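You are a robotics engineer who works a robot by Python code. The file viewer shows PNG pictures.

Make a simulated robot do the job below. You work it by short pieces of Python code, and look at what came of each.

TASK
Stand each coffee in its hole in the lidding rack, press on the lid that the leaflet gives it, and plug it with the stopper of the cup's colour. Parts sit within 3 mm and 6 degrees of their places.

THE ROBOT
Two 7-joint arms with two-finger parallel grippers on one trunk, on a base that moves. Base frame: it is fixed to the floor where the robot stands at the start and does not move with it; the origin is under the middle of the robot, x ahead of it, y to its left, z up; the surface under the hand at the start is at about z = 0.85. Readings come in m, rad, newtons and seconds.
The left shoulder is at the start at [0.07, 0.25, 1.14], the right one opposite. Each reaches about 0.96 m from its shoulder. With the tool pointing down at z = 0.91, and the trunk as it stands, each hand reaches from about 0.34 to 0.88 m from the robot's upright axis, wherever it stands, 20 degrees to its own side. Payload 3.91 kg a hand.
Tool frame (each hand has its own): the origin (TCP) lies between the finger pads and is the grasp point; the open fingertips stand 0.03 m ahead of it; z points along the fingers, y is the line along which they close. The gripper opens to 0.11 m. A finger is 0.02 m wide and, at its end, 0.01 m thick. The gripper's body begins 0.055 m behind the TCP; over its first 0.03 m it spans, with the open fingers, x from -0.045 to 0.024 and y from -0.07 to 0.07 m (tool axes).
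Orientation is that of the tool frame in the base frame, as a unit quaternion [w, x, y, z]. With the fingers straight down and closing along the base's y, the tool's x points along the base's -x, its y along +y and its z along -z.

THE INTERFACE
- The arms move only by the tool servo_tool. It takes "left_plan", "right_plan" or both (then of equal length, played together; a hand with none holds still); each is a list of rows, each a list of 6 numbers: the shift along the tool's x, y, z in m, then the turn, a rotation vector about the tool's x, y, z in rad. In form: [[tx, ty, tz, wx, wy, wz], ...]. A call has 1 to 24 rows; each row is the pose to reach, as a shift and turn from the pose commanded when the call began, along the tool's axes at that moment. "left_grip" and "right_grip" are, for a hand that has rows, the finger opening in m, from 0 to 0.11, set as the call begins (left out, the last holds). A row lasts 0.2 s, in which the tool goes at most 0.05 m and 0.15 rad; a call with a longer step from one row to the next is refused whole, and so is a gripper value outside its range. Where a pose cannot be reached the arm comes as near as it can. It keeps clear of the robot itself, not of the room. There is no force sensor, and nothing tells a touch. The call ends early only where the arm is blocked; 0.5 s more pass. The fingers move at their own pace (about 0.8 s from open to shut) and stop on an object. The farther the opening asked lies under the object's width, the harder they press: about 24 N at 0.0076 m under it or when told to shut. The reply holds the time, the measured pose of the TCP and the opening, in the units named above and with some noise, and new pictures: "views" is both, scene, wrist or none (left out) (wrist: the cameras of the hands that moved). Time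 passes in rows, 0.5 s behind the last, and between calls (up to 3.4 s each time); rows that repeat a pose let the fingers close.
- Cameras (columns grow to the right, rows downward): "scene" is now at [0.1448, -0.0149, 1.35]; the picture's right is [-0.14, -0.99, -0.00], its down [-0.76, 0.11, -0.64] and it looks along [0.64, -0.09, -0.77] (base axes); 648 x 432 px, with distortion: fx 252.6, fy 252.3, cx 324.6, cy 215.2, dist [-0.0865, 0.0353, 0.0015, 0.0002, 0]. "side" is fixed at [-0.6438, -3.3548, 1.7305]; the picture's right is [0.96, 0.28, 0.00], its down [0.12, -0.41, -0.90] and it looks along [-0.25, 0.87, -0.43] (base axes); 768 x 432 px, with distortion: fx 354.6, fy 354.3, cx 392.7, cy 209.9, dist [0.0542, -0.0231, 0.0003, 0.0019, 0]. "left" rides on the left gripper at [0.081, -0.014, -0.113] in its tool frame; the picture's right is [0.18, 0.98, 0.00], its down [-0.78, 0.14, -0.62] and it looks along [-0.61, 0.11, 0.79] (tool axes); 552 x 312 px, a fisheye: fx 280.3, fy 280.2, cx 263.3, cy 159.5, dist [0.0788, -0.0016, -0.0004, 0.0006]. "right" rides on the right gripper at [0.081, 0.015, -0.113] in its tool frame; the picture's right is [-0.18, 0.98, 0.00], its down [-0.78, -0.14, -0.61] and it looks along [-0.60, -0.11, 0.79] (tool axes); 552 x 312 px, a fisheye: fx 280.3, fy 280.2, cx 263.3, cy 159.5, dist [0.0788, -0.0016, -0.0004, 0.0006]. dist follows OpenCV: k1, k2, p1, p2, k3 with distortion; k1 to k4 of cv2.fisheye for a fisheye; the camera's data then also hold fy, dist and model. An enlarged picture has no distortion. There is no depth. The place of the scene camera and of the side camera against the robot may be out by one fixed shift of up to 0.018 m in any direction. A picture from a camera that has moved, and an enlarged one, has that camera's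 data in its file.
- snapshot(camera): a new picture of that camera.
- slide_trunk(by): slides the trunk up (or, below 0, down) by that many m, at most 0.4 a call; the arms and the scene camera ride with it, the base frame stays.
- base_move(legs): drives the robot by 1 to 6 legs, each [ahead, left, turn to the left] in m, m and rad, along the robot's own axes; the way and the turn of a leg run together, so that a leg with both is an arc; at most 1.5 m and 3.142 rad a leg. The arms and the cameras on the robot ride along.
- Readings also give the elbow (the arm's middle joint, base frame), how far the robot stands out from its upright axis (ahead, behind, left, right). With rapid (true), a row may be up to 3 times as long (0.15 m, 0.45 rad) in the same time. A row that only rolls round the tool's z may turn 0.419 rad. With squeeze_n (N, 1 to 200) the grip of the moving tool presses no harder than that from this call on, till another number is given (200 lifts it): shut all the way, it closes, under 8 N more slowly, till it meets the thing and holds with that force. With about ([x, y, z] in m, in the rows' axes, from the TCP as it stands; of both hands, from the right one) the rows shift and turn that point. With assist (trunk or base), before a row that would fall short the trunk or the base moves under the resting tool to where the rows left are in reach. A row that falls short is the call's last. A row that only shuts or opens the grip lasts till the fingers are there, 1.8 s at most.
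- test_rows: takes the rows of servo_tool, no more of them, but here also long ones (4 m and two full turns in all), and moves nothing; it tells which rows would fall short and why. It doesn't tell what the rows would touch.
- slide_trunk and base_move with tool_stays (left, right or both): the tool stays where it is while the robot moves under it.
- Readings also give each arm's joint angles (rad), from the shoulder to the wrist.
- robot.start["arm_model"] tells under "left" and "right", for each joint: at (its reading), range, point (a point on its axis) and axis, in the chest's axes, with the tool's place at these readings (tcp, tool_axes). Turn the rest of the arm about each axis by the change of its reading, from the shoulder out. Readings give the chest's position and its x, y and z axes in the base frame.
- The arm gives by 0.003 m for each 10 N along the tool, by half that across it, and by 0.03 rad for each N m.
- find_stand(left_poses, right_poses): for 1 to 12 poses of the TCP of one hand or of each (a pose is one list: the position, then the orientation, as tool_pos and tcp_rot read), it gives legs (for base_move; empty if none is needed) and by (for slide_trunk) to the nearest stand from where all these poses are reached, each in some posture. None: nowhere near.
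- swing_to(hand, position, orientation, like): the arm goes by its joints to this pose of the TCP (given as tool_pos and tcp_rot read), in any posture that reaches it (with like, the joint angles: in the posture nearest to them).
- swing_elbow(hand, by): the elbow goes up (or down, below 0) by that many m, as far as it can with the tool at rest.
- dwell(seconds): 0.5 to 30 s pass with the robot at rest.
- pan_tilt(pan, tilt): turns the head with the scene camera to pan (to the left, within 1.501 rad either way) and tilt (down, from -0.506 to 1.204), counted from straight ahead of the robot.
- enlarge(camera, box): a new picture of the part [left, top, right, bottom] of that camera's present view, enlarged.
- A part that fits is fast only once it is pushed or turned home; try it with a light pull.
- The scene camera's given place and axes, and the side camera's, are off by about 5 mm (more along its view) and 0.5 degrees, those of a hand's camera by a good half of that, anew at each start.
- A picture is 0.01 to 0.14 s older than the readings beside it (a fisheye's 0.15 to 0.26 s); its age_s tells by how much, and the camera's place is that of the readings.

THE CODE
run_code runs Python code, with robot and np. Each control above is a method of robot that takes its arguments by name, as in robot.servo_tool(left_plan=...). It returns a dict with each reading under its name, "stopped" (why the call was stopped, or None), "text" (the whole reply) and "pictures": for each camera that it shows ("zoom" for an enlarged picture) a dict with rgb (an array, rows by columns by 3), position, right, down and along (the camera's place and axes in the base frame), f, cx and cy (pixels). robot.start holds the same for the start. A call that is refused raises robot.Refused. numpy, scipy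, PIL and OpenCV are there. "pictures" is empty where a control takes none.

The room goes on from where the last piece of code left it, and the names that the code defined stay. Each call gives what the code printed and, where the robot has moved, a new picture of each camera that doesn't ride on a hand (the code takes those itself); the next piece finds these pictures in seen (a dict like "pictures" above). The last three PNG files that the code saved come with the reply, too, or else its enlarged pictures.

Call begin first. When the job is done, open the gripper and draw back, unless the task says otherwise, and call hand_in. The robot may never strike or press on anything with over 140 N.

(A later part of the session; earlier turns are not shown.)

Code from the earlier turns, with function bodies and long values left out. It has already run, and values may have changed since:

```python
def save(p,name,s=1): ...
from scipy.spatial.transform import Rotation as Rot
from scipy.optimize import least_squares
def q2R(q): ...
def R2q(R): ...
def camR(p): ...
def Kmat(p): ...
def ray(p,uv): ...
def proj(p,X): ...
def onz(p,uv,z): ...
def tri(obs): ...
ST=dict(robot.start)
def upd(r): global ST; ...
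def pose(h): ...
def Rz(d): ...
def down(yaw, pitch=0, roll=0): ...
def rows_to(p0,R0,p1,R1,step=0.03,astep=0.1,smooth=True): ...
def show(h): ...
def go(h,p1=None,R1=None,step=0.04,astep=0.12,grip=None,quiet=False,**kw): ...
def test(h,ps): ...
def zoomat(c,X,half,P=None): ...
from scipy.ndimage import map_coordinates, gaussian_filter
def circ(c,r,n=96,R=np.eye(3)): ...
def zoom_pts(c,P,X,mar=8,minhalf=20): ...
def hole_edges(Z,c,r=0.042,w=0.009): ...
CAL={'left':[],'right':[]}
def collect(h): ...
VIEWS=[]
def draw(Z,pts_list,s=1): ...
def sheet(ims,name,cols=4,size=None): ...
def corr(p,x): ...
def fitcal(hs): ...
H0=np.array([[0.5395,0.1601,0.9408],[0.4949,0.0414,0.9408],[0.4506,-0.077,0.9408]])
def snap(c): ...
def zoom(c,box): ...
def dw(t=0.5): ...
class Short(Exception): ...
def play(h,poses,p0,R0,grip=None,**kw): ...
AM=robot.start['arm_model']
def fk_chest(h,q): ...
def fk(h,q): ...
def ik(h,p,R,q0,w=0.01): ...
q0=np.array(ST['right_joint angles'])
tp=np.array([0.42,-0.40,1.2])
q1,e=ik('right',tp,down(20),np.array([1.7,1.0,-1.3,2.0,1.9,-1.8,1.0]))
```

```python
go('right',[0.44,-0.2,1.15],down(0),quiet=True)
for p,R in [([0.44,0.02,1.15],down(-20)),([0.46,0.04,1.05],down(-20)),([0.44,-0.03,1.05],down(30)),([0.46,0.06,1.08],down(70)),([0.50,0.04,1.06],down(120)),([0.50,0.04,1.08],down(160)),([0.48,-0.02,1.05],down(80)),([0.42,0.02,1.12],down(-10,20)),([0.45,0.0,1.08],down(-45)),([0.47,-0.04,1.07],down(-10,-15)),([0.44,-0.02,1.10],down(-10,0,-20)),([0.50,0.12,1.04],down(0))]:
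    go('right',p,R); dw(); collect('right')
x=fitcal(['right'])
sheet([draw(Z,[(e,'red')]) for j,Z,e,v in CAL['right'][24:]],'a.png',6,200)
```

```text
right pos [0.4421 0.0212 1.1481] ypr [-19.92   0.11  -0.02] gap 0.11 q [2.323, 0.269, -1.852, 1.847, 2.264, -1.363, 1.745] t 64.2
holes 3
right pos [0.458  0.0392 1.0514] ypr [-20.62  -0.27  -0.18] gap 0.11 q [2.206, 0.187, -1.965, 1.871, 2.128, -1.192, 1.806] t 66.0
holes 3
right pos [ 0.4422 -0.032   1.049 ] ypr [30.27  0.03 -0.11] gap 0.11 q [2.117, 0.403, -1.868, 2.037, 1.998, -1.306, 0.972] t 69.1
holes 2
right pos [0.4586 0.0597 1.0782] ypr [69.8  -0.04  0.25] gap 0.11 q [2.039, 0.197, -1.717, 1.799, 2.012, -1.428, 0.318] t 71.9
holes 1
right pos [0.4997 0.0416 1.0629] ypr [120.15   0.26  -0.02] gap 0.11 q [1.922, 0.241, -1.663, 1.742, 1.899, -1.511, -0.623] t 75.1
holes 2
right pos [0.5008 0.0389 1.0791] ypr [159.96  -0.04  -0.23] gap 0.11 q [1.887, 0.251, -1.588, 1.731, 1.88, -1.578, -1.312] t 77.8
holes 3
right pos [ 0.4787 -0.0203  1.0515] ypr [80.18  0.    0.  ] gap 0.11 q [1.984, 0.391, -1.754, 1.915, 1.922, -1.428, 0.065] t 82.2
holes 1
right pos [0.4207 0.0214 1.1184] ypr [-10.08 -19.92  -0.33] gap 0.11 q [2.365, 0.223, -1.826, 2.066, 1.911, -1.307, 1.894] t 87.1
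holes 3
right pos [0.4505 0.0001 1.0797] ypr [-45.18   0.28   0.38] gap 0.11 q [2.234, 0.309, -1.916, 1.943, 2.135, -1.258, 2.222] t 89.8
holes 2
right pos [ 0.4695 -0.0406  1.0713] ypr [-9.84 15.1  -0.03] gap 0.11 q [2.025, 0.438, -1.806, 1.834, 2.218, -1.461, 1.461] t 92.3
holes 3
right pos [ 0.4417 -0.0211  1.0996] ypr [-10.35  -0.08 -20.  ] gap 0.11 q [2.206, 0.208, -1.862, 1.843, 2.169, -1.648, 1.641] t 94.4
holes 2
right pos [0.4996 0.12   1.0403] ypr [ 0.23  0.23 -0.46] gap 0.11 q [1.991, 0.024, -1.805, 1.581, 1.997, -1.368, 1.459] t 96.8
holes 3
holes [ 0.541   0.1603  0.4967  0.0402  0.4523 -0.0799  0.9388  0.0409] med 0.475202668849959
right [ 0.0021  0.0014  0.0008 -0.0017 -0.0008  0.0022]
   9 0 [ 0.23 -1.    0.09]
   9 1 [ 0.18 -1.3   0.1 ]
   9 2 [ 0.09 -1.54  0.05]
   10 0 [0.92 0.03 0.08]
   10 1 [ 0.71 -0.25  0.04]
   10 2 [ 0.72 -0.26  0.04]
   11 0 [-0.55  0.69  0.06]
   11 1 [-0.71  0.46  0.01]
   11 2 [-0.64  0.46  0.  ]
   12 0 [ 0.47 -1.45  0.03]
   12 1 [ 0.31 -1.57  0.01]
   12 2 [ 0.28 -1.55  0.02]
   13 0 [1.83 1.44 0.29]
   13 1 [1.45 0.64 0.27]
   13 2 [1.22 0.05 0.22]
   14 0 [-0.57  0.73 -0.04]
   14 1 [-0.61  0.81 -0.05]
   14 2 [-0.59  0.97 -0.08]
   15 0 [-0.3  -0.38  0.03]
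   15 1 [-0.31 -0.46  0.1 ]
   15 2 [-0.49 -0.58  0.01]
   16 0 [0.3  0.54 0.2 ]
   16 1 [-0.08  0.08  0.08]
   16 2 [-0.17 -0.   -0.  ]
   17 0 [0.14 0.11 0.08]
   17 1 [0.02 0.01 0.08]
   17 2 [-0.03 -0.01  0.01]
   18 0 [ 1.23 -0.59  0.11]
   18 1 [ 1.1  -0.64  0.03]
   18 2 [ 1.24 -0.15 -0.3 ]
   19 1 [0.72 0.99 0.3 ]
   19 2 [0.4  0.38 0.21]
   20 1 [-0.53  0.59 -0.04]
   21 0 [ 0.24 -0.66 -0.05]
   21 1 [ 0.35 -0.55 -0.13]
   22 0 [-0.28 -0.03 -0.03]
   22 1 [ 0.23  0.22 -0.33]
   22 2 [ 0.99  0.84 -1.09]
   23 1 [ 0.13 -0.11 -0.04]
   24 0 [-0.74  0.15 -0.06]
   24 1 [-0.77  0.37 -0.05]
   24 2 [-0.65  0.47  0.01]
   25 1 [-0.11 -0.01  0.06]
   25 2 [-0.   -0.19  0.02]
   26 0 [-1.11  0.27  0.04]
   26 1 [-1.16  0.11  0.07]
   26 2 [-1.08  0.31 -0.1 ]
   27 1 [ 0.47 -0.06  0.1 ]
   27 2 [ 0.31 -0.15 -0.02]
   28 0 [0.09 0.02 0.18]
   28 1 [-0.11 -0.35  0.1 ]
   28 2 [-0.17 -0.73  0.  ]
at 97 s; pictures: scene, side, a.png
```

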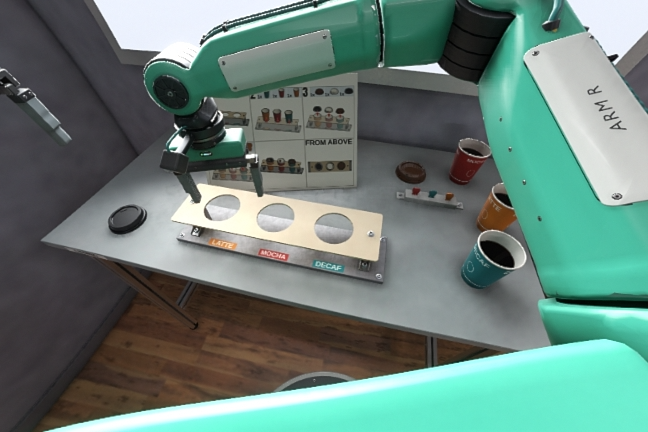

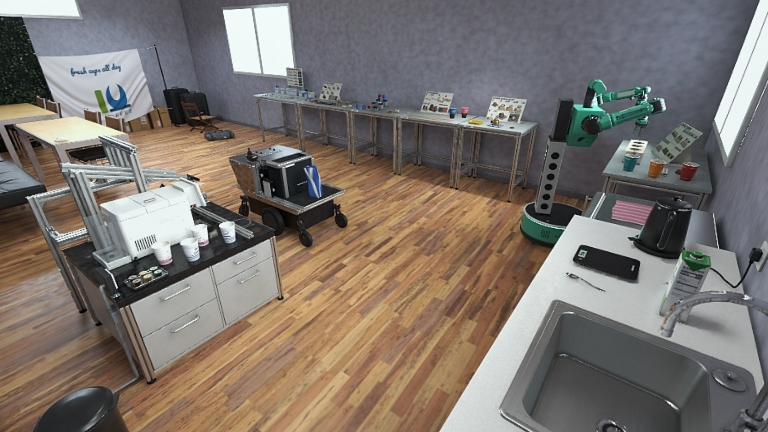

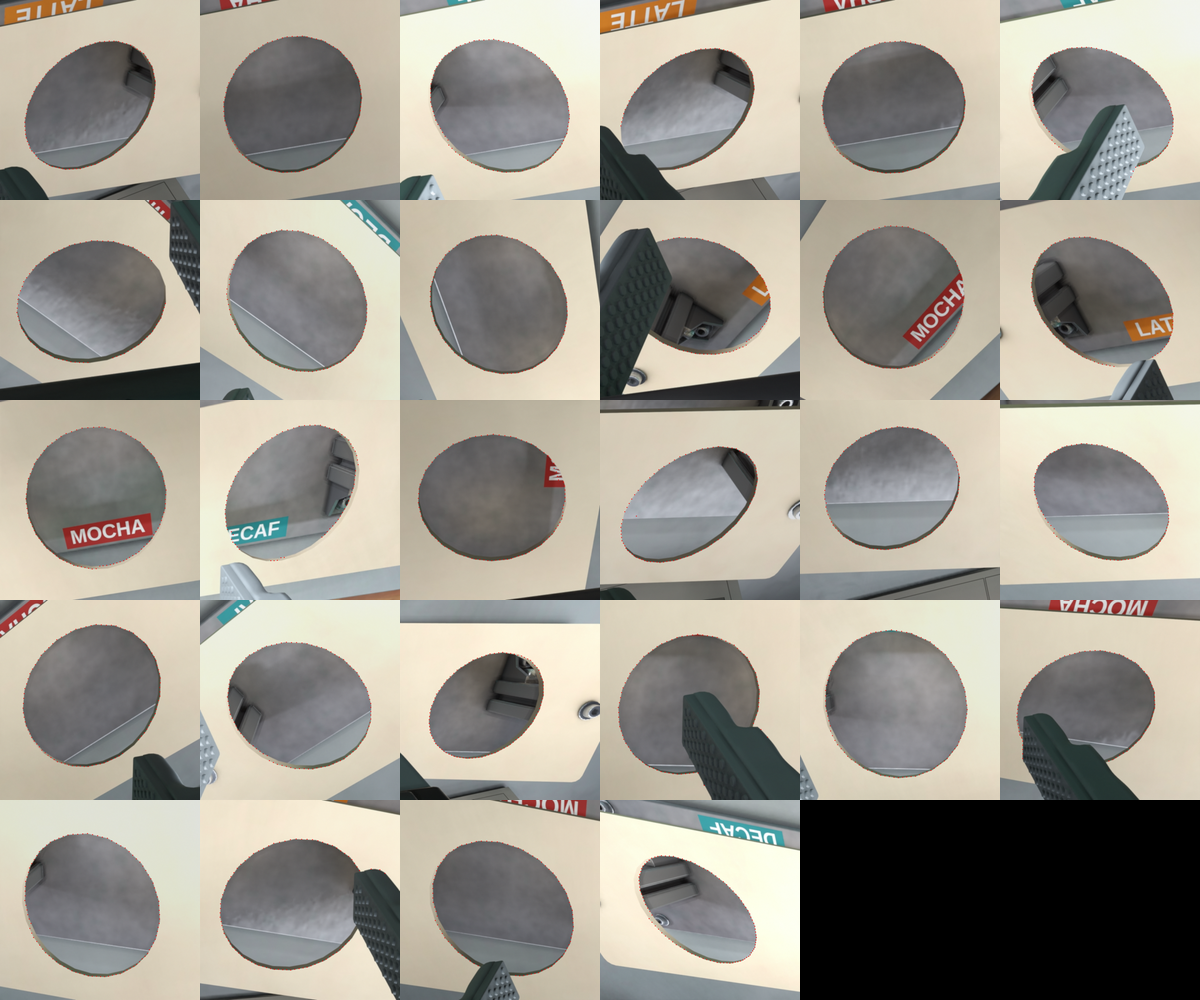

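```python
from scipy.sparse import lil_matrix
def mounts(h):
    V=[P for hh,P in VIEWS if hh==h and 'tool' in P]
    ps=np.array([P['tool'][1].T@(P['position']-P['tool'][0]) for P in V]); Rs=Rot.from_matrix([P['tool'][1].T@camR(P) for P in V])
    m=Rs.mean(); print(h,ps.mean(0),ps.std(0),(m.inv()*Rs).as_rotvec().std(0)); print(m.as_matrix().T)
    return ps.mean(0),m.as_matrix()
mp,mR=mounts('right')
NOM={'right':(np.array([0.081,0.0145,-0.113]),mR)}
M=np.diag([1.,-1,1]); NOM['left']=(np.array([0.081,-0.0143,-0.113]),M@mR@np.diag([-1.,1,1])); print(NOM['left'][1].T)
NOM['right']=(mp,mR); NOM['left']=(M@mp,NOM['left'][1])
def avgpose(Z,h):
    Q=dict(Z)
    if 'tool' in Z:
        pp,RR=Z['tool']; Q['position']=(np.array(Z['position'])+pp+RR@NOM[h][0])/2
        Q['right'],Q['down'],Q['along']=Rot.from_matrix([camR(Z),RR@NOM[h][1]]).mean().as_matrix().T
    return Q
data=[]
for k,h in enumerate(['left','right']):
    for j,Z,e,v in CAL[h]:
        if (v,j) in [(22,2)]: continue
        Q=avgpose(Z,h); n=np.c_[(e-[Z['cx'],Z['cy']])/Z['f'],np.ones(len(e))][::2]
        data.append((k,j,v,np.array(Q['position']),camR(Q),n))
nv=len(VIEWS)
def res(x):
    out=[]
    for k,j,v,o,R,n in data:
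        c=x[8+6*k:14+6*k]; d=x[20+6*v:26+6*v]
        o2=o+R@c[:3]+d[:3]; R2=Rot.from_rotvec(d[3:]).as_matrix()@R@Rot.from_rotvec(c[3:]).as_matrix()
        D=n@R2.T; X=o2+D*((x[6]-o2[2])/D[:,2])[:,None]
        r=(np.linalg.norm(X[:,:2]-x[2*j:2*j+2],axis=1)-x[7])/0.0003
        out.append(np.sign(r)*np.sqrt(np.log1p(r*r*2)/2))
    for k in range(2): c=x[8+6*k:14+6*k]; out+= [c[:3]/0.003,c[3:]/0.005]
    for v in range(nv):
        d=x[20+6*v:26+6*v]; s=1 if v<9 else .71; out+=[d[:3]/(0.0007*s),d[3:]/(0.0015*s)]
    return np.concatenate(out)
x0=np.r_[0.541,0.1603,0.4967,0.0402,0.4523,-0.0799,0.939,0.0409,0.0018,-0.0039,-0.0024,-0.0035,-0.0051,0.0024,0.0021,0.0014,0.0008,-0.0017,-0.0008,0.0022,np.zeros(6*nv)]
s=least_squares(res,x0,x_scale=1e-3,max_nfev=25); x=s.x; sd=np.sqrt(np.diag(np.linalg.inv(s.jac.T@s.jac)))
print(x[:8],sd[:8]); print(x[8:14],sd[8:14]); print(x[14:20],sd[14:20]); print(x[20:].reshape(-1,6).std(0))
CC={'left':x[8:14].copy(),'right':x[14:20].copy()}
HOLE=np.c_[x[:6].reshape(3,2),np.full(3,x[6])]; d=HOLE[0]-HOLE[2]; print(np.linalg.norm(d)/2,np.degrees(np.arctan2(d[0],d[1])))
```

```text
right [ 0.0801  0.0145 -0.1127] [0.001  0.001  0.0012] [0.0016 0.0015 0.0013]
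[[-0.1788  0.9839  0.0004]
 [-0.7758 -0.1408 -0.6151]
 [-0.6051 -0.1103  0.7885]]
[[ 0.1788  0.9839 -0.0004]
 [-0.7758  0.1408 -0.6151]
 [-0.6051  0.1103  0.7885]]
[ 0.5404  0.1604  0.496   0.0403  0.4517 -0.0797  0.9393  0.0409] [0.0003 0.0003 0.0002 0.0002 0.0002 0.0002 0.0007 0.0001]
[ 0.0013 -0.0015 -0.0028  0.0028 -0.0045 -0.0009] [0.0004 0.0006 0.0006 0.0011 0.0012 0.0013]
[ 0.0025  0.0016  0.0005 -0.0003 -0.0016  0.0018] [0.0002 0.0005 0.0006 0.0007 0.0009 0.0011]
[0.0003 0.0003 0.0004 0.0006 0.0005 0.0005]
0.12799677460166417 20.28020939896036
at 97 s; pictures: none, as the robot has not moved
```

```python
def fix(P,h):
    Q=corr(avgpose(P,h),CC[h]); Q['h']=h; return Q
def look(h): return fix(snap(h),h)
def zl(h,P,X,mar=4,minhalf=20): return fix(zoom_pts(h,P,X,mar,minhalf),h)
CUP={'teal':[0.345,-0.378,0.955],'orange':[0.474,-0.492,0.955],'red':[0.664,-0.503,0.955]}
CV={k:[] for k in CUP}
go('right',[0.45,-0.1,1.12],down(0),quiet=True)
def cupviews():
    dw(); P=look('right')
    for k,c in CUP.items():
        uv=proj(P,circ(c,0.047))
        if uv[:,0].min()<0 or uv[:,0].max()>552 or uv[:,1].min()<0 or uv[:,1].max()>185: continue
        CV[k].append(zl('right',P,circ(c,0.056)))
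    return P
Ps=[]
for p,R in [([0.35,-0.38,1.10],down(-10)),([0.42,-0.44,1.12],down(70)),([0.47,-0.49,1.1],down(-30)),([0.65,-0.50,1.09],down(-20)),([0.60,-0.45,1.12],down(70))]:
    go('right',p,R); Ps.append(cupviews())
sheet([draw(Z,[(proj(Z,circ(CUP[k],0.045)),'red')]) for k in CUP for Z in CV[k]],'a.png',4,330)
sheet(Ps,'b.png',2)
```

```text
right pos [ 0.3461 -0.3775  1.0991] ypr [-10.1    0.02   0.23] gap 0.11 q [2.292, 1.48, -1.798, 2.344, 1.972, -1.866, 1.096] t 102.4
right pos [ 0.4195 -0.4399  1.1194] ypr [69.96  0.09  0.07] gap 0.11 q [2.243, 1.424, -1.799, 2.061, 1.871, -1.906, -0.543] t 107.7
right pos [ 0.4702 -0.4904  1.1013] ypr [-29.91   0.11  -0.03] gap 0.11 q [2.203, 1.396, -1.871, 1.878, 1.773, -1.843, 1.014] t 112.8
right pos [ 0.6482 -0.5024  1.0909] ypr [-20.39  -0.36  -0.05] gap 0.11 q [2.044, 0.99, -1.937, 1.279, 1.799, -1.67, 0.611] t 115.2
right pos [ 0.6019 -0.4474  1.1199] ypr [70.05 -0.19 -0.13] gap 0.11 q [2.077, 1.052, -1.84, 1.511, 1.806, -1.752, -0.775] t 119.9
at 120 s; pictures: scene, side, a.png, b.png
```

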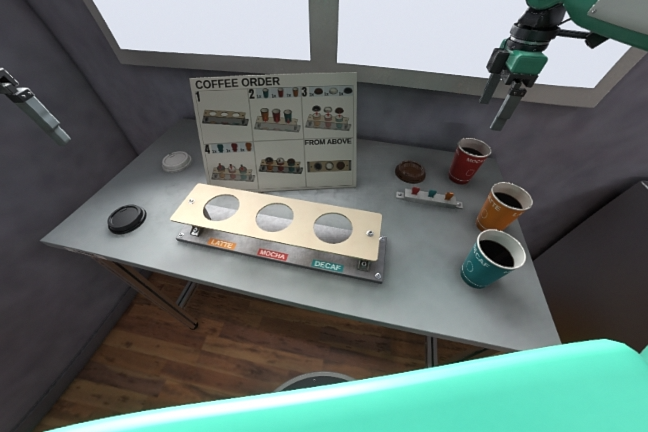

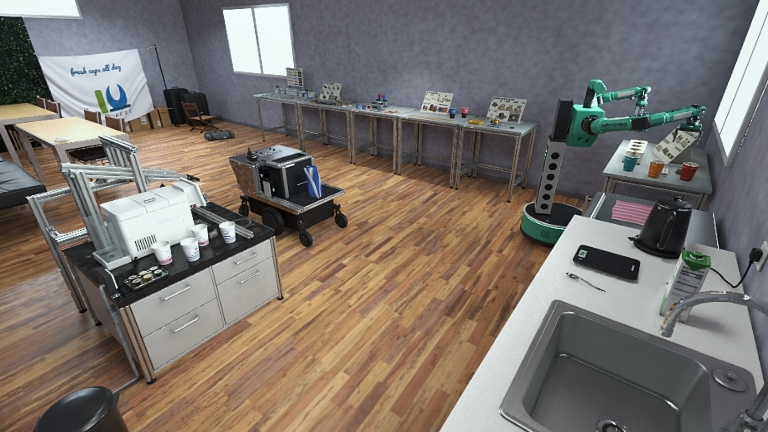

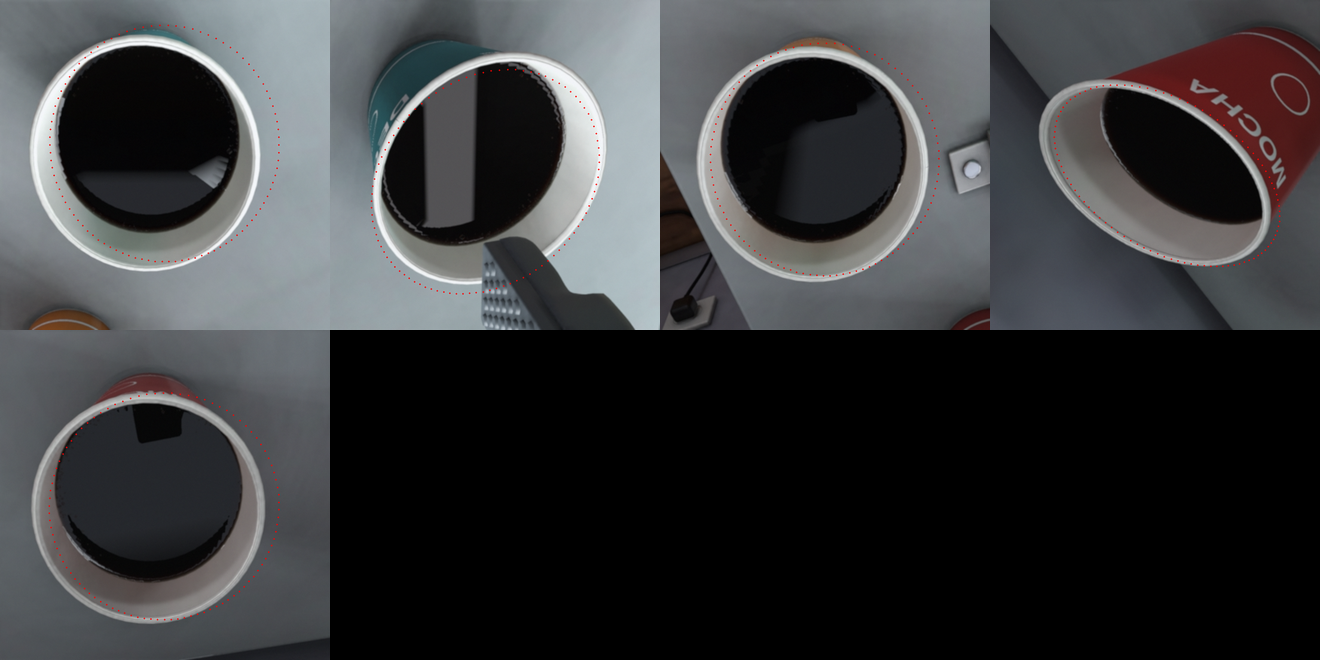

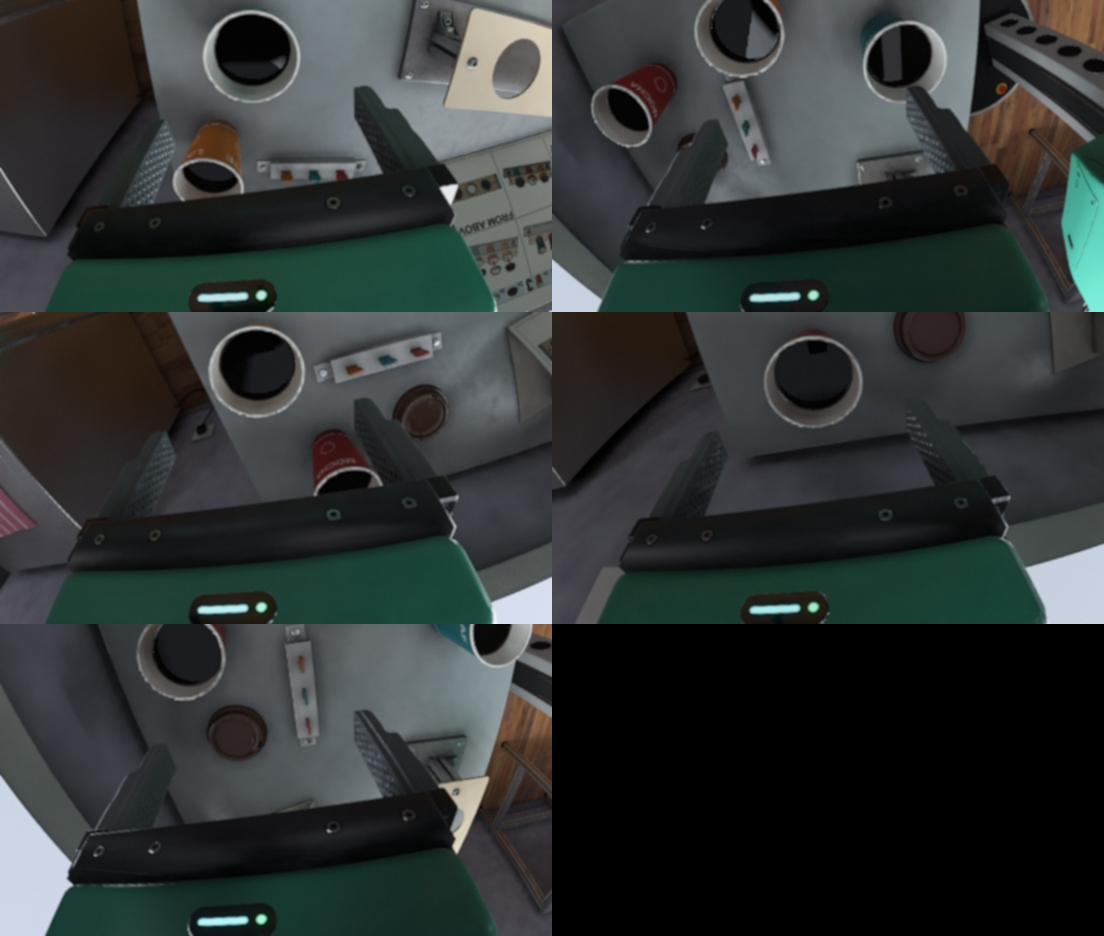

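```python
def edges(Z,c,r,w,pol=1,ch='min',R=np.eye(3),n=96,thr=4,first=0.6,sig=1.0):
    im=Z['rgb'].astype(float); g={'min':im.min(2),'mean':im.mean(2),'max':im.max(2),'rb':im[...,0]-im[...,2]}[ch]; g=gaussian_filter(g,sig)
    o=proj(Z,circ(c,r+w,n,R)); i=proj(Z,circ(c,r-w,n,R)); Hh,W=g.shape; out=[]
    for a,b in zip(o,i):
        if min(a.min(),b.min())<1 or max(a[0],b[0])>W-2 or max(a[1],b[1])>Hh-2: continue
        Ln=np.linalg.norm(b-a); m=max(8,int(Ln*4)); t=np.linspace(0,1,m); P=a+(b-a)*t[:,None]
        v=map_coordinates(g,[P[:,1],P[:,0]],order=1); dv=np.convolve(np.gradient(v)*(m-1)/Ln,np.ones(5)/5,'same'); dv=np.abs(dv) if pol==0 else dv*pol
        if dv.max()<thr: continue
        k=np.where(dv>=first*dv.max())[0][0]
        while k<m-1 and dv[k+1]>dv[k]: k+=1
        if k<2 or k>m-3: continue
        out.append(P[k])
    return np.array(out).reshape(-1,2)
def fitcirc(Zs,c,r,ws=(0.010,0.003,0.0015),fz=False,fr=False,**kw):
    c=np.array(c,float)
    for w in ws:
        E=[edges(Z,c,r,w,**kw) for Z in Zs]
        def f(y):
            z=c[2] if fz else y[2]; rr=r if fr else y[3]
            return np.concatenate([(np.linalg.norm(onz(Z,e,z)[:,:2]-y[:2],axis=1)-rr)*1000 for Z,e in zip(Zs,E) if len(e)]+[[(y[2]-c[2])*1,(y[3]-r)*1]])
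        s=least_squares(f,np.r_[c,r],loss='soft_l1',f_scale=0.3,x_scale=1e-3)
        s=least_squares(f,s.x,loss='cauchy',f_scale=0.5,x_scale=1e-3)
        c=np.array([s.x[0],s.x[1],c[2] if fz else s.x[2]]); r=r if fr else s.x[3]
    return c,r,E,np.median(np.abs(s.fun))
ims=[]
for k in CUP:
    for Z in CV[k]:
        c,r,E,m=fitcirc([Z],CUP[k],0.045,fz=True); print(k,c,r,m)
    if len(CV[k])>1:
        c,r,E,m=fitcirc(CV[k],c,0.045,ws=(0.006,0.003,0.002)); print(' joint',k,c,r,m)
    ims+=[draw(Z,[(e,'lime'),(proj(Z,circ(c,r)),'red')]) for Z,e in zip(CV[k],E)]
sheet(ims,'a.png',3,450)
```

```text
teal [ 0.3456 -0.3867  0.955 ] 0.04568773937813413 0.08493066392101581
teal [ 0.342  -0.3822  0.955 ] 0.04549287689020448 0.15430179542206407
 joint teal [ 0.3432 -0.3856  0.9629] 0.04428508346313388 0.1378330340583156
orange [ 0.4722 -0.497   0.955 ] 0.045834412761457284 0.07271819049331843
red [ 0.6673 -0.5067  0.955 ] 0.04614853389461567 0.3192681235068412
red [ 0.6614 -0.5088  0.955 ] 0.04590460700992943 0.07460201147994547
 joint red [ 0.6585 -0.5069  0.9637] 0.04442776318916369 0.18727010457835272
at 120 s; pictures: a.png
```

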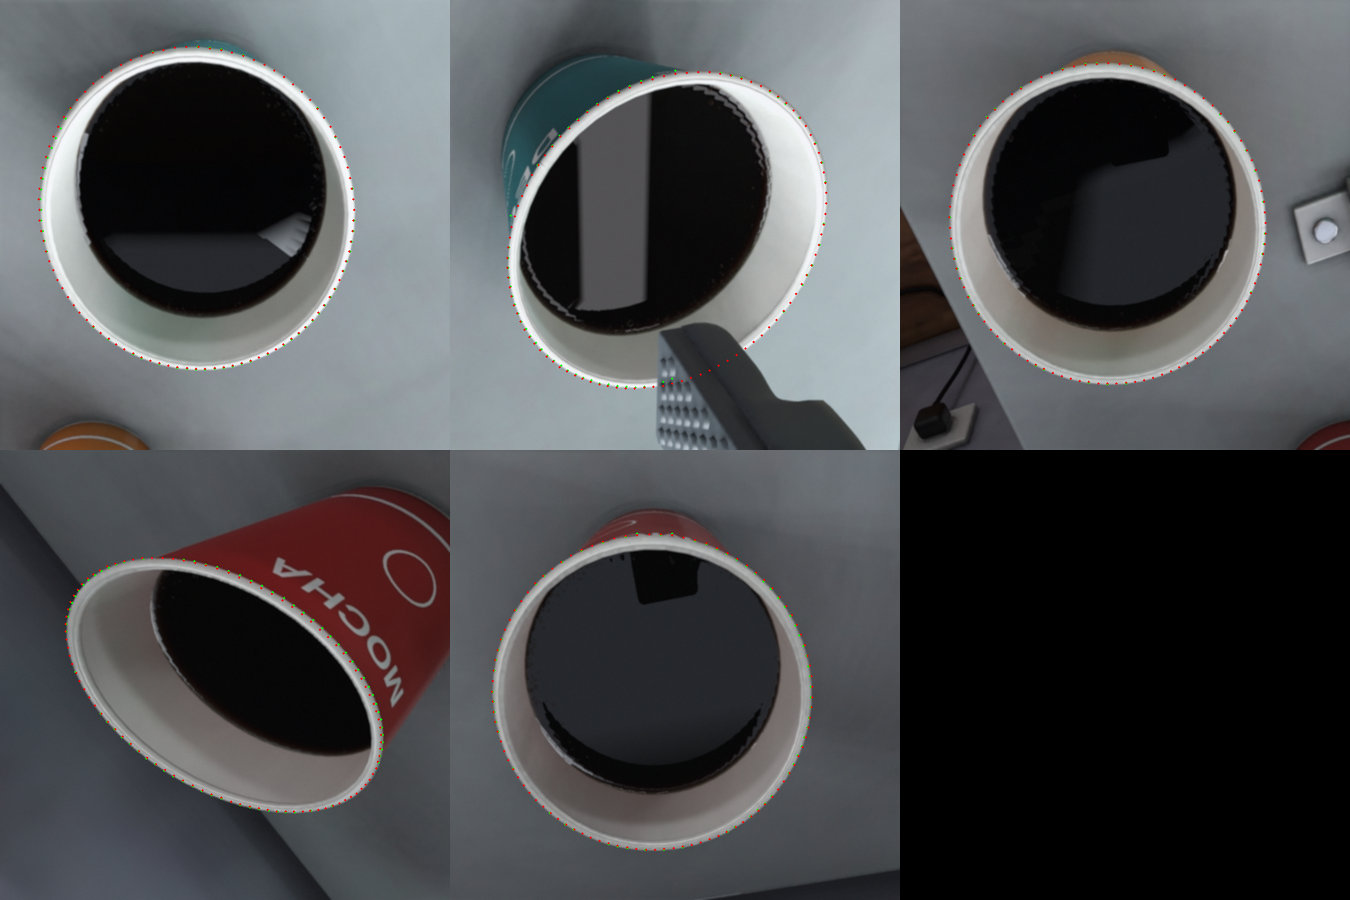

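```python
c,r,E,m=fitcirc(CV['orange'],[0.471,-0.496,0.9633],0.0443,ws=(0.005,0.002),fz=True); print(c,r)
CUP={'teal':np.array([0.3432,-0.3856,0.9633]),'orange':c,'red':np.array([0.6586,-0.5069,0.9633])}
LB=[0.69,-0.357,0.865]; TR=np.array([0.575,-0.372,0.88])
BV=[];TV=[];RV=[]
def lv(rack=False):
    dw(); P=look('right'); BV.append(zl('right',P,circ(LB,0.058))); TV.append(zl('right',P,circ(TR,0.075)))
    if rack: RV.append(zl('right',P,circ([0.42,-0.17,0.87],0.08)))
    return P
Ps=[lv(True)]
for p,R in [([0.59,-0.36,1.04],down(-20)),([0.62,-0.37,1.05],down(110))]:
    go('right',p,R); Ps.append(lv())
go('right',[0.40,-0.26,1.06],down(40)); dw(); P=look('right'); RV.append(zl('right',P,circ([0.42,-0.17,0.87],0.08))); Ps.append(P)
sheet(BV+TV,'a.png',3); sheet(RV,'b.png'); sheet(Ps,'c.png',2)
```

```text
[ 0.4703 -0.4951  0.9633] 0.04437093380415732
right pos [ 0.5887 -0.3593  1.0406] ypr [-20.15   0.17  -0.38] gap 0.11 q [2.039, 0.99, -1.965, 1.714, 1.819, -1.543, 1.021] t 125.4
right pos [ 0.6189 -0.3701  1.0489] ypr [110.2   -0.38  -0.15] gap 0.11 q [1.937, 0.962, -1.831, 1.592, 1.782, -1.602, -1.316] t 132.4
right pos [ 0.4016 -0.2604  1.0594] ypr [40.13  0.01 -0.36] gap 0.11 q [2.138, 1.094, -1.841, 2.321, 1.911, -1.58, 0.49] t 136.5
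at 137 s; pictures: scene, side, a.png, b.png, c.png
```

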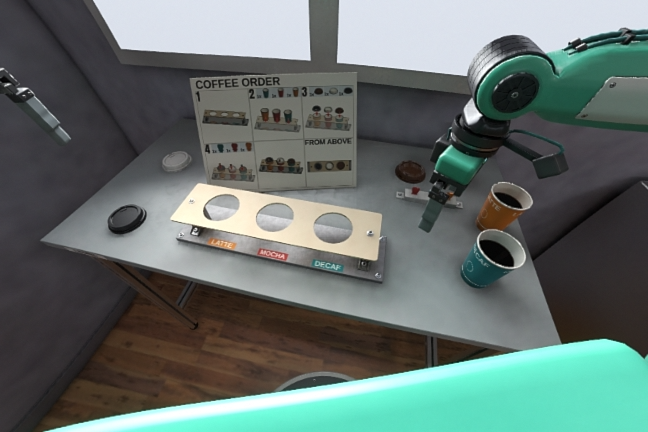

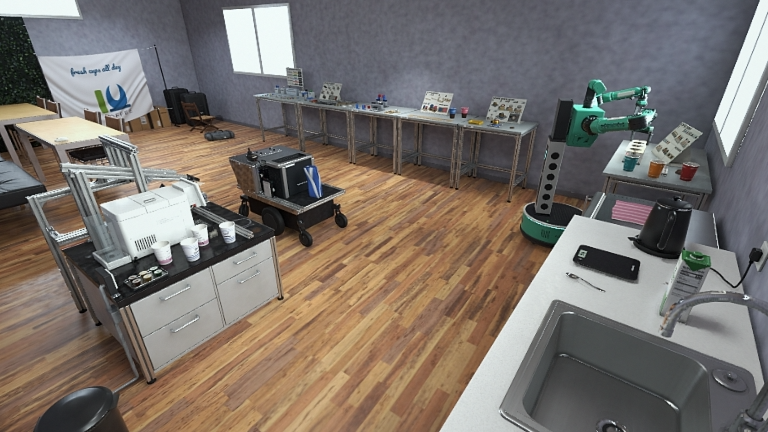

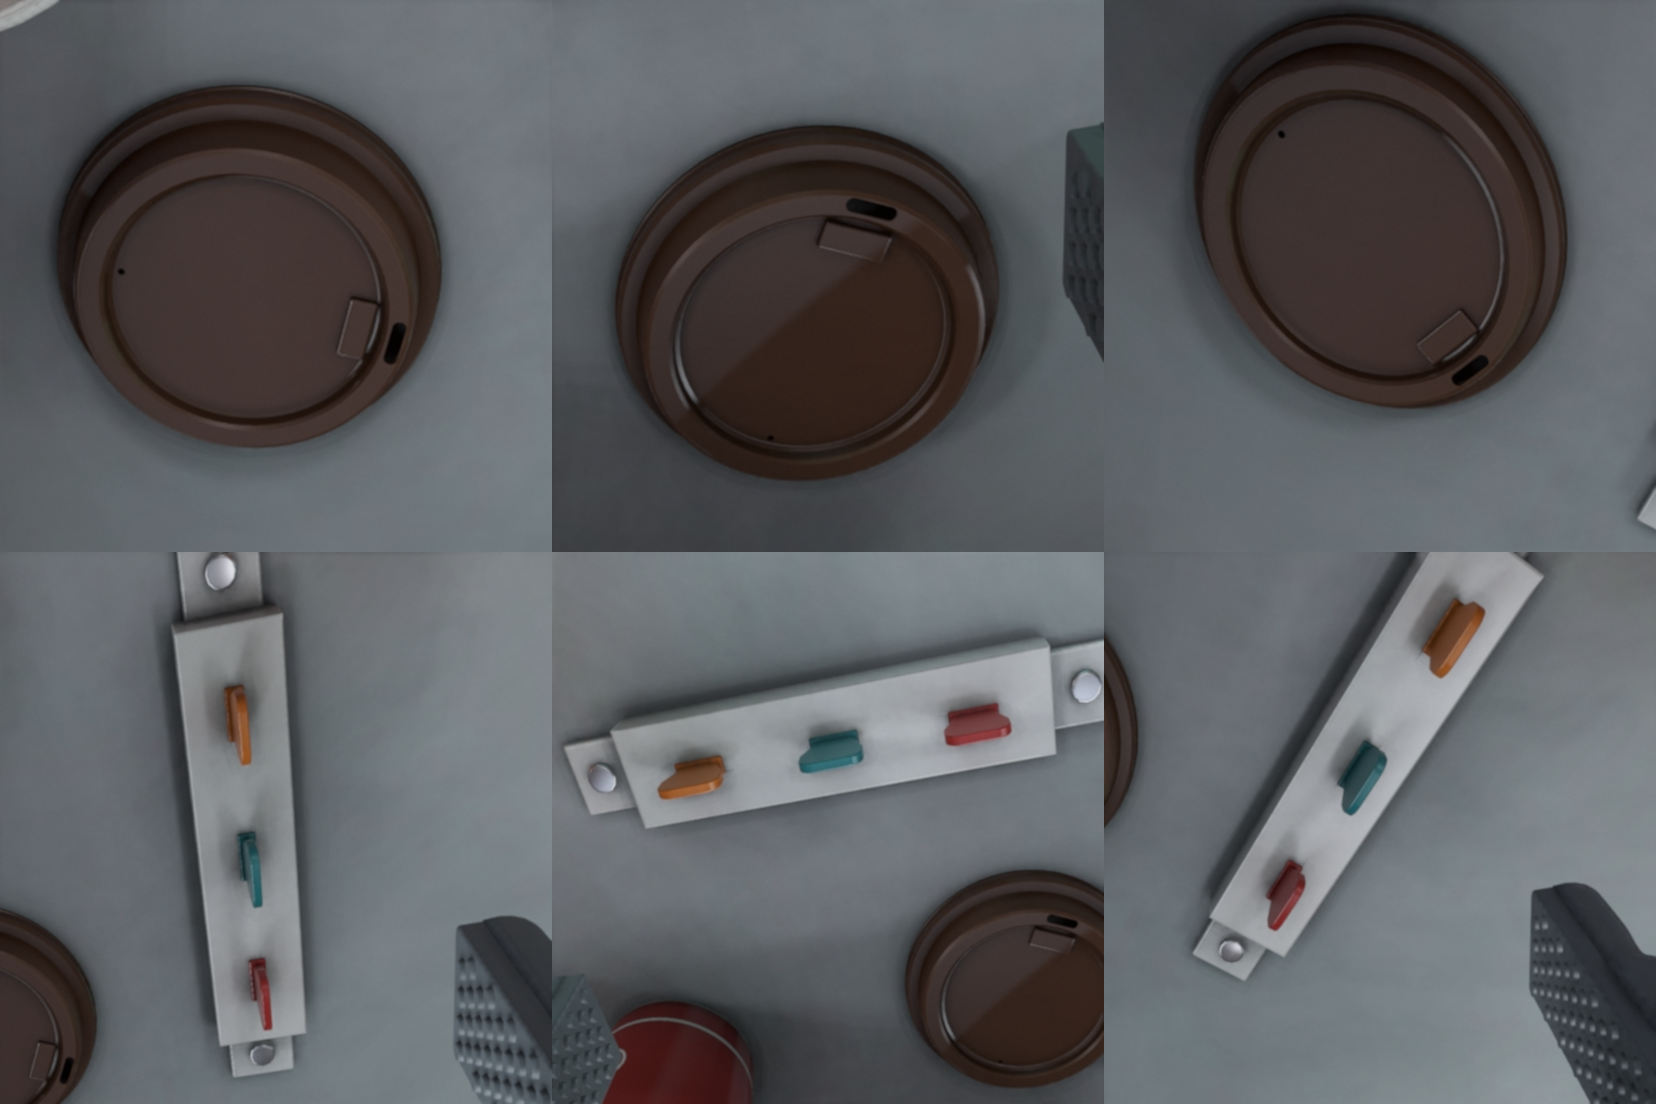

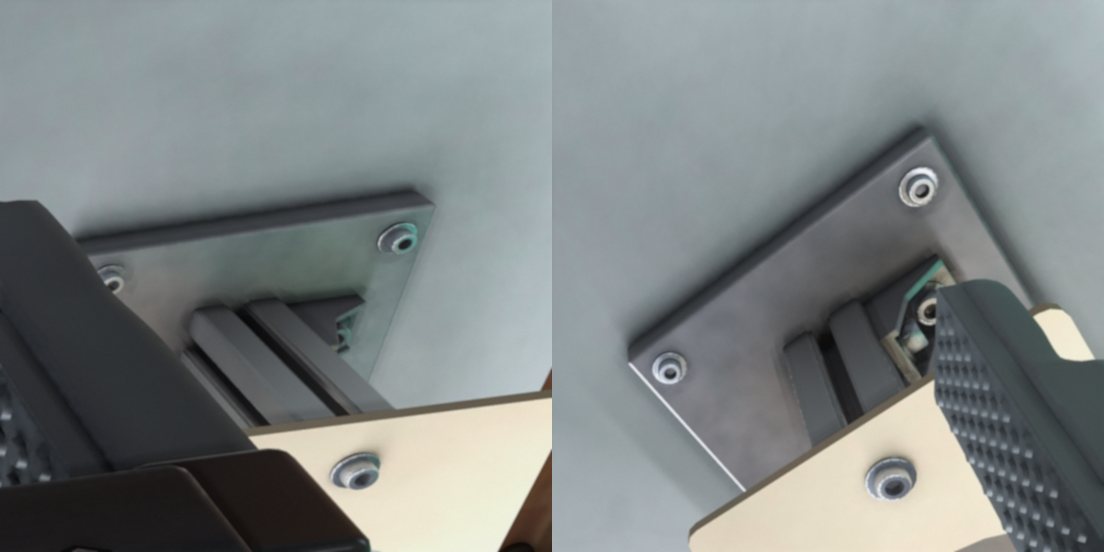

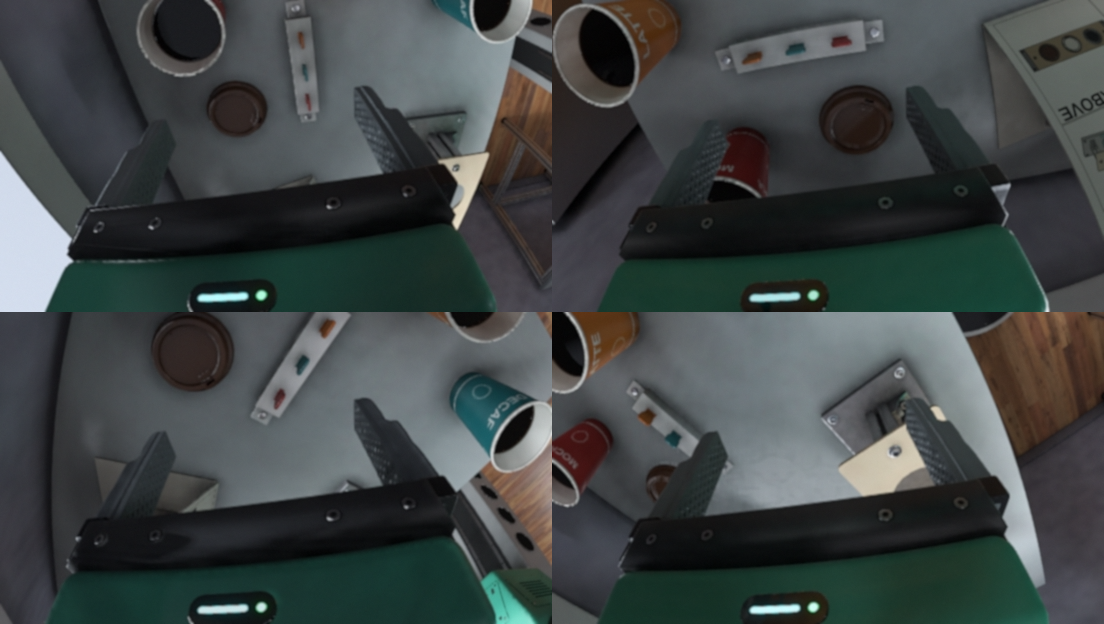

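```python
def T(*o):
    X,e=tri(o); print(X,[list(v) for v in e]); return X
print('vent'); ve=T((BV[0],(121,271.5)),(BV[1],(770-552,437.5)),(BV[2],(1281-1104,134)))
print('sip'); si=T((BV[0],(395,343.5)),(BV[1],(871-552,209)),(BV[2],(1469.5-1104,370)))
print('az',np.degrees(np.arctan2(*(si-ve)[[1,0]])),np.linalg.norm((si-ve)[:2]))
print('base top corner');T((RV[0],(435,205)),(RV[1],(931-552,135)))
print('base bot corner');T((RV[0],(415,189)),(RV[1],(921-552,125)))
print('screw');T((RV[0],(404,243)),(RV[1],(923-552,190)))
print('plate screw');T((RV[0],(363,476)),(RV[1],(895-552,486)))
print('tray corners')
T((TV[0],(305,1033-552)),(TV[1],(1049-552,644-552)),(TV[2],(1285-1104,956-552)))
T((TV[0],(220,1044-552)),(TV[1],(1055-552,753-552)),(TV[2],(1211-1104,917-552)))
T((TV[0],(283,613-552)),(TV[1],(612-552,731-552)),(TV[2],(1543-1104,576-552)))
print('tab corner');T((TV[0],(293,1068-552)),(TV[2],(1244-1104,980-552)))
print('stopper tops')
T((TV[0],(243,733-552)),(TV[1],(690-552,792-552)),(TV[2],(1461-1104,643-552)))
T((TV[0],(256,878-552)),(TV[1],(831-552,765-552)),(TV[2],(1369-1104,787-552)))
T((TV[0],(266,1002-552)),(TV[1],(978-552,738-552)),(TV[2],(1290-1104,905-552)))
# lid outline
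c,r,E,m=fitcirc(BV,[si[0]+0.0355*np.cos(np.radians(-13)),si[1]+0.0355*np.sin(np.radians(-13)),0.855],0.046,ws=(0.005,0.003,0.0015),pol=-1,ch='mean');print(c,r,m)
sheet([draw(Z,[(e,'lime'),(proj(Z,circ(c,r)),'red')]) for Z,e in zip(BV,E)],'a.png',3)
```

```text
vent
[ 0.7167 -0.3831  0.8676] [[np.float64(0.7), np.float64(0.3)], [np.float64(0.1), np.float64(-0.0)], [np.float64(-0.5), np.float64(-0.8)]]
sip
[ 0.67   -0.3358  0.871 ] [[np.float64(0.6), np.float64(0.3)], [np.float64(-0.0), np.float64(0.0)], [np.float64(-0.3), np.float64(-0.5)]]
az 134.58360603740798 0.06649628493463515
base top corner
[ 0.3545 -0.1721  0.8591] [[np.float64(-0.0), np.float64(0.1)], [np.float64(-0.0), np.float64(-0.1)]]
base bot corner
[ 0.3544 -0.1727  0.8483] [[np.float64(-0.3), np.float64(0.6)], [np.float64(-0.2), np.float64(-0.7)]]
screw
[ 0.3676 -0.1656  0.8645] [[np.float64(-0.2), np.float64(0.6)], [np.float64(-0.2), np.float64(-0.7)]]
plate screw
[ 0.4254 -0.1514  0.9429] [[np.float64(-0.1), np.float64(1.8)], [np.float64(-0.7), np.float64(-1.9)]]
tray corners
[ 0.5872 -0.303   0.866 ] [[np.float64(1.7), np.float64(-0.8)], [np.float64(0.1), np.float64(1.1)], [np.float64(-1.1), np.float64(0.0)]]
[ 0.6166 -0.3143  0.8665] [[np.float64(1.1), np.float64(0.9)], [np.float64(-0.5), np.float64(-0.2)], [np.float64(-0.8), np.float64(-1.2)]]
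[ 0.539  -0.4333  0.8665] [[np.float64(0.3), np.float64(0.2)], [np.float64(0.3), np.float64(0.1)], [np.float64(0.3), np.float64(-0.6)]]
tab corner
[ 0.5988 -0.2844  0.8544] [[np.float64(0.1), np.float64(0.2)], [np.float64(-0.0), np.float64(-0.2)]]
stopper tops
[ 0.5628 -0.4157  0.8895] [[np.float64(0.7), np.float64(0.4)], [np.float64(-1.3), np.float64(-0.4)], [np.float64(-1.7), np.float64(-0.0)]]
[ 0.5776 -0.3743  0.8894] [[np.float64(0.9), np.float64(1.3)], [np.float64(-2.2), np.float64(-1.1)], [np.float64(-2.2), np.float64(-0.7)]]
[ 0.5931 -0.3328  0.8885] [[np.float64(0.3), np.float64(2.0)], [np.float64(-3.0), np.float64(-1.9)], [np.float64(-2.0), np.float64(-0.6)]]
[ 0.6974 -0.3518  0.8649] 0.04224722343906725 0.5732278173746532
at 137 s; pictures: a.png
```

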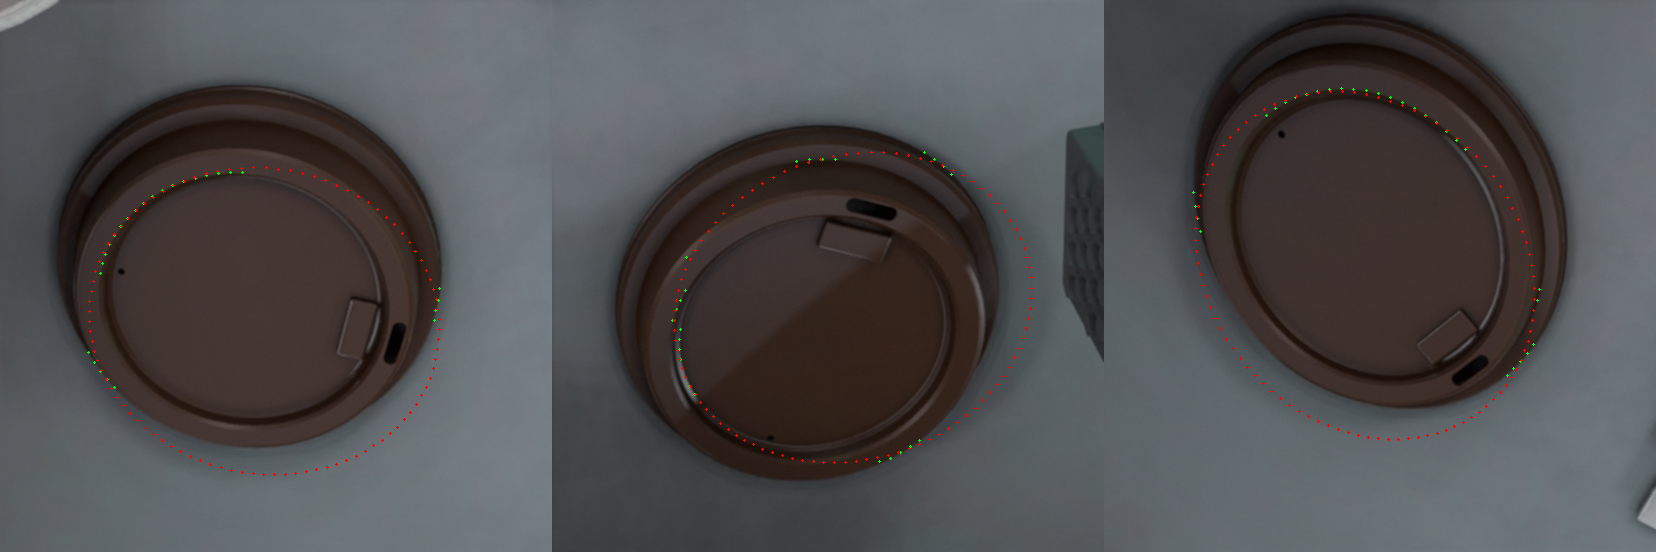

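```python
u=(si-ve)[:2]/np.linalg.norm((si-ve)[:2]); cb=si[:2]-0.0365*u; print(cb)
def sil(Z,thr_ch='gb'):
    im=Z['rgb'].astype(float); g=gaussian_filter(im[...,1],0.8)
    c0=proj(Z,[cb[0],cb[1],0.862])[0]; out=[]
    for a in np.arange(120)*2*np.pi/120:
        d=np.array([np.cos(a),np.sin(a)]); t=np.arange(120,260,0.25); P=c0+t[:,None]*d
        P=P[(P.min(1)>1)&(P.max(1)<550)]
        rb=map_coordinates(gaussian_filter(im[...,0]-im[...,2],0.8),[P[:,1],P[:,0]],order=1); v=map_coordinates(g,[P[:,1],P[:,0]],order=1)
        k=np.where(rb>2)[0]
        if len(k)==0 or k[-1]>len(P)-24: continue
        k=k[-1]; dv=np.gradient(v)[k-8:k+22]; out.append(P[k-8+np.argmax(dv)])
    return np.array(out)
SE=[sil(Z) for Z in BV]
def silres(Z,e,c,prof):
    return np.min([np.linalg.norm(onz(Z,e,z)[:,:2]-c,axis=1)-r for r,z in prof],axis=0)
f=lambda y:np.concatenate([silres(Z,e,y[:2],y[2:].reshape(-1,2))*1000 for Z,e in zip(BV,SE)])
s=least_squares(f,np.r_[cb,0.0465,0.851,0.0455,0.857,0.040,0.870],loss='cauchy',f_scale=0.3,x_scale=1e-3); print(s.x,np.median(np.abs(s.fun)))
cb=s.x[:2]; PROF=s.x[2:].reshape(-1,2)
sheet([draw(Z,[(e,'lime')]+[(proj(Z,circ([*cb,z],r,48)),col) for (r,z),col in zip(PROF,['red','yellow','cyan'])],2) for Z,e in zip(BV,SE)][:2],'a.png',2,900)
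# side view of a lid from the head camera
Z=zoom_pts('scene',snap('scene'),circ([0.84,0.375,0.862],0.05),2); save(Z,'b.png',1.5)
```

```text
[ 0.6956 -0.3618]
[ 0.6959 -0.362   0.0468  0.8511  0.0465  0.8563  0.04    0.8704] 0.13174366669621573
at 137 s; pictures: a.png, b.png
```

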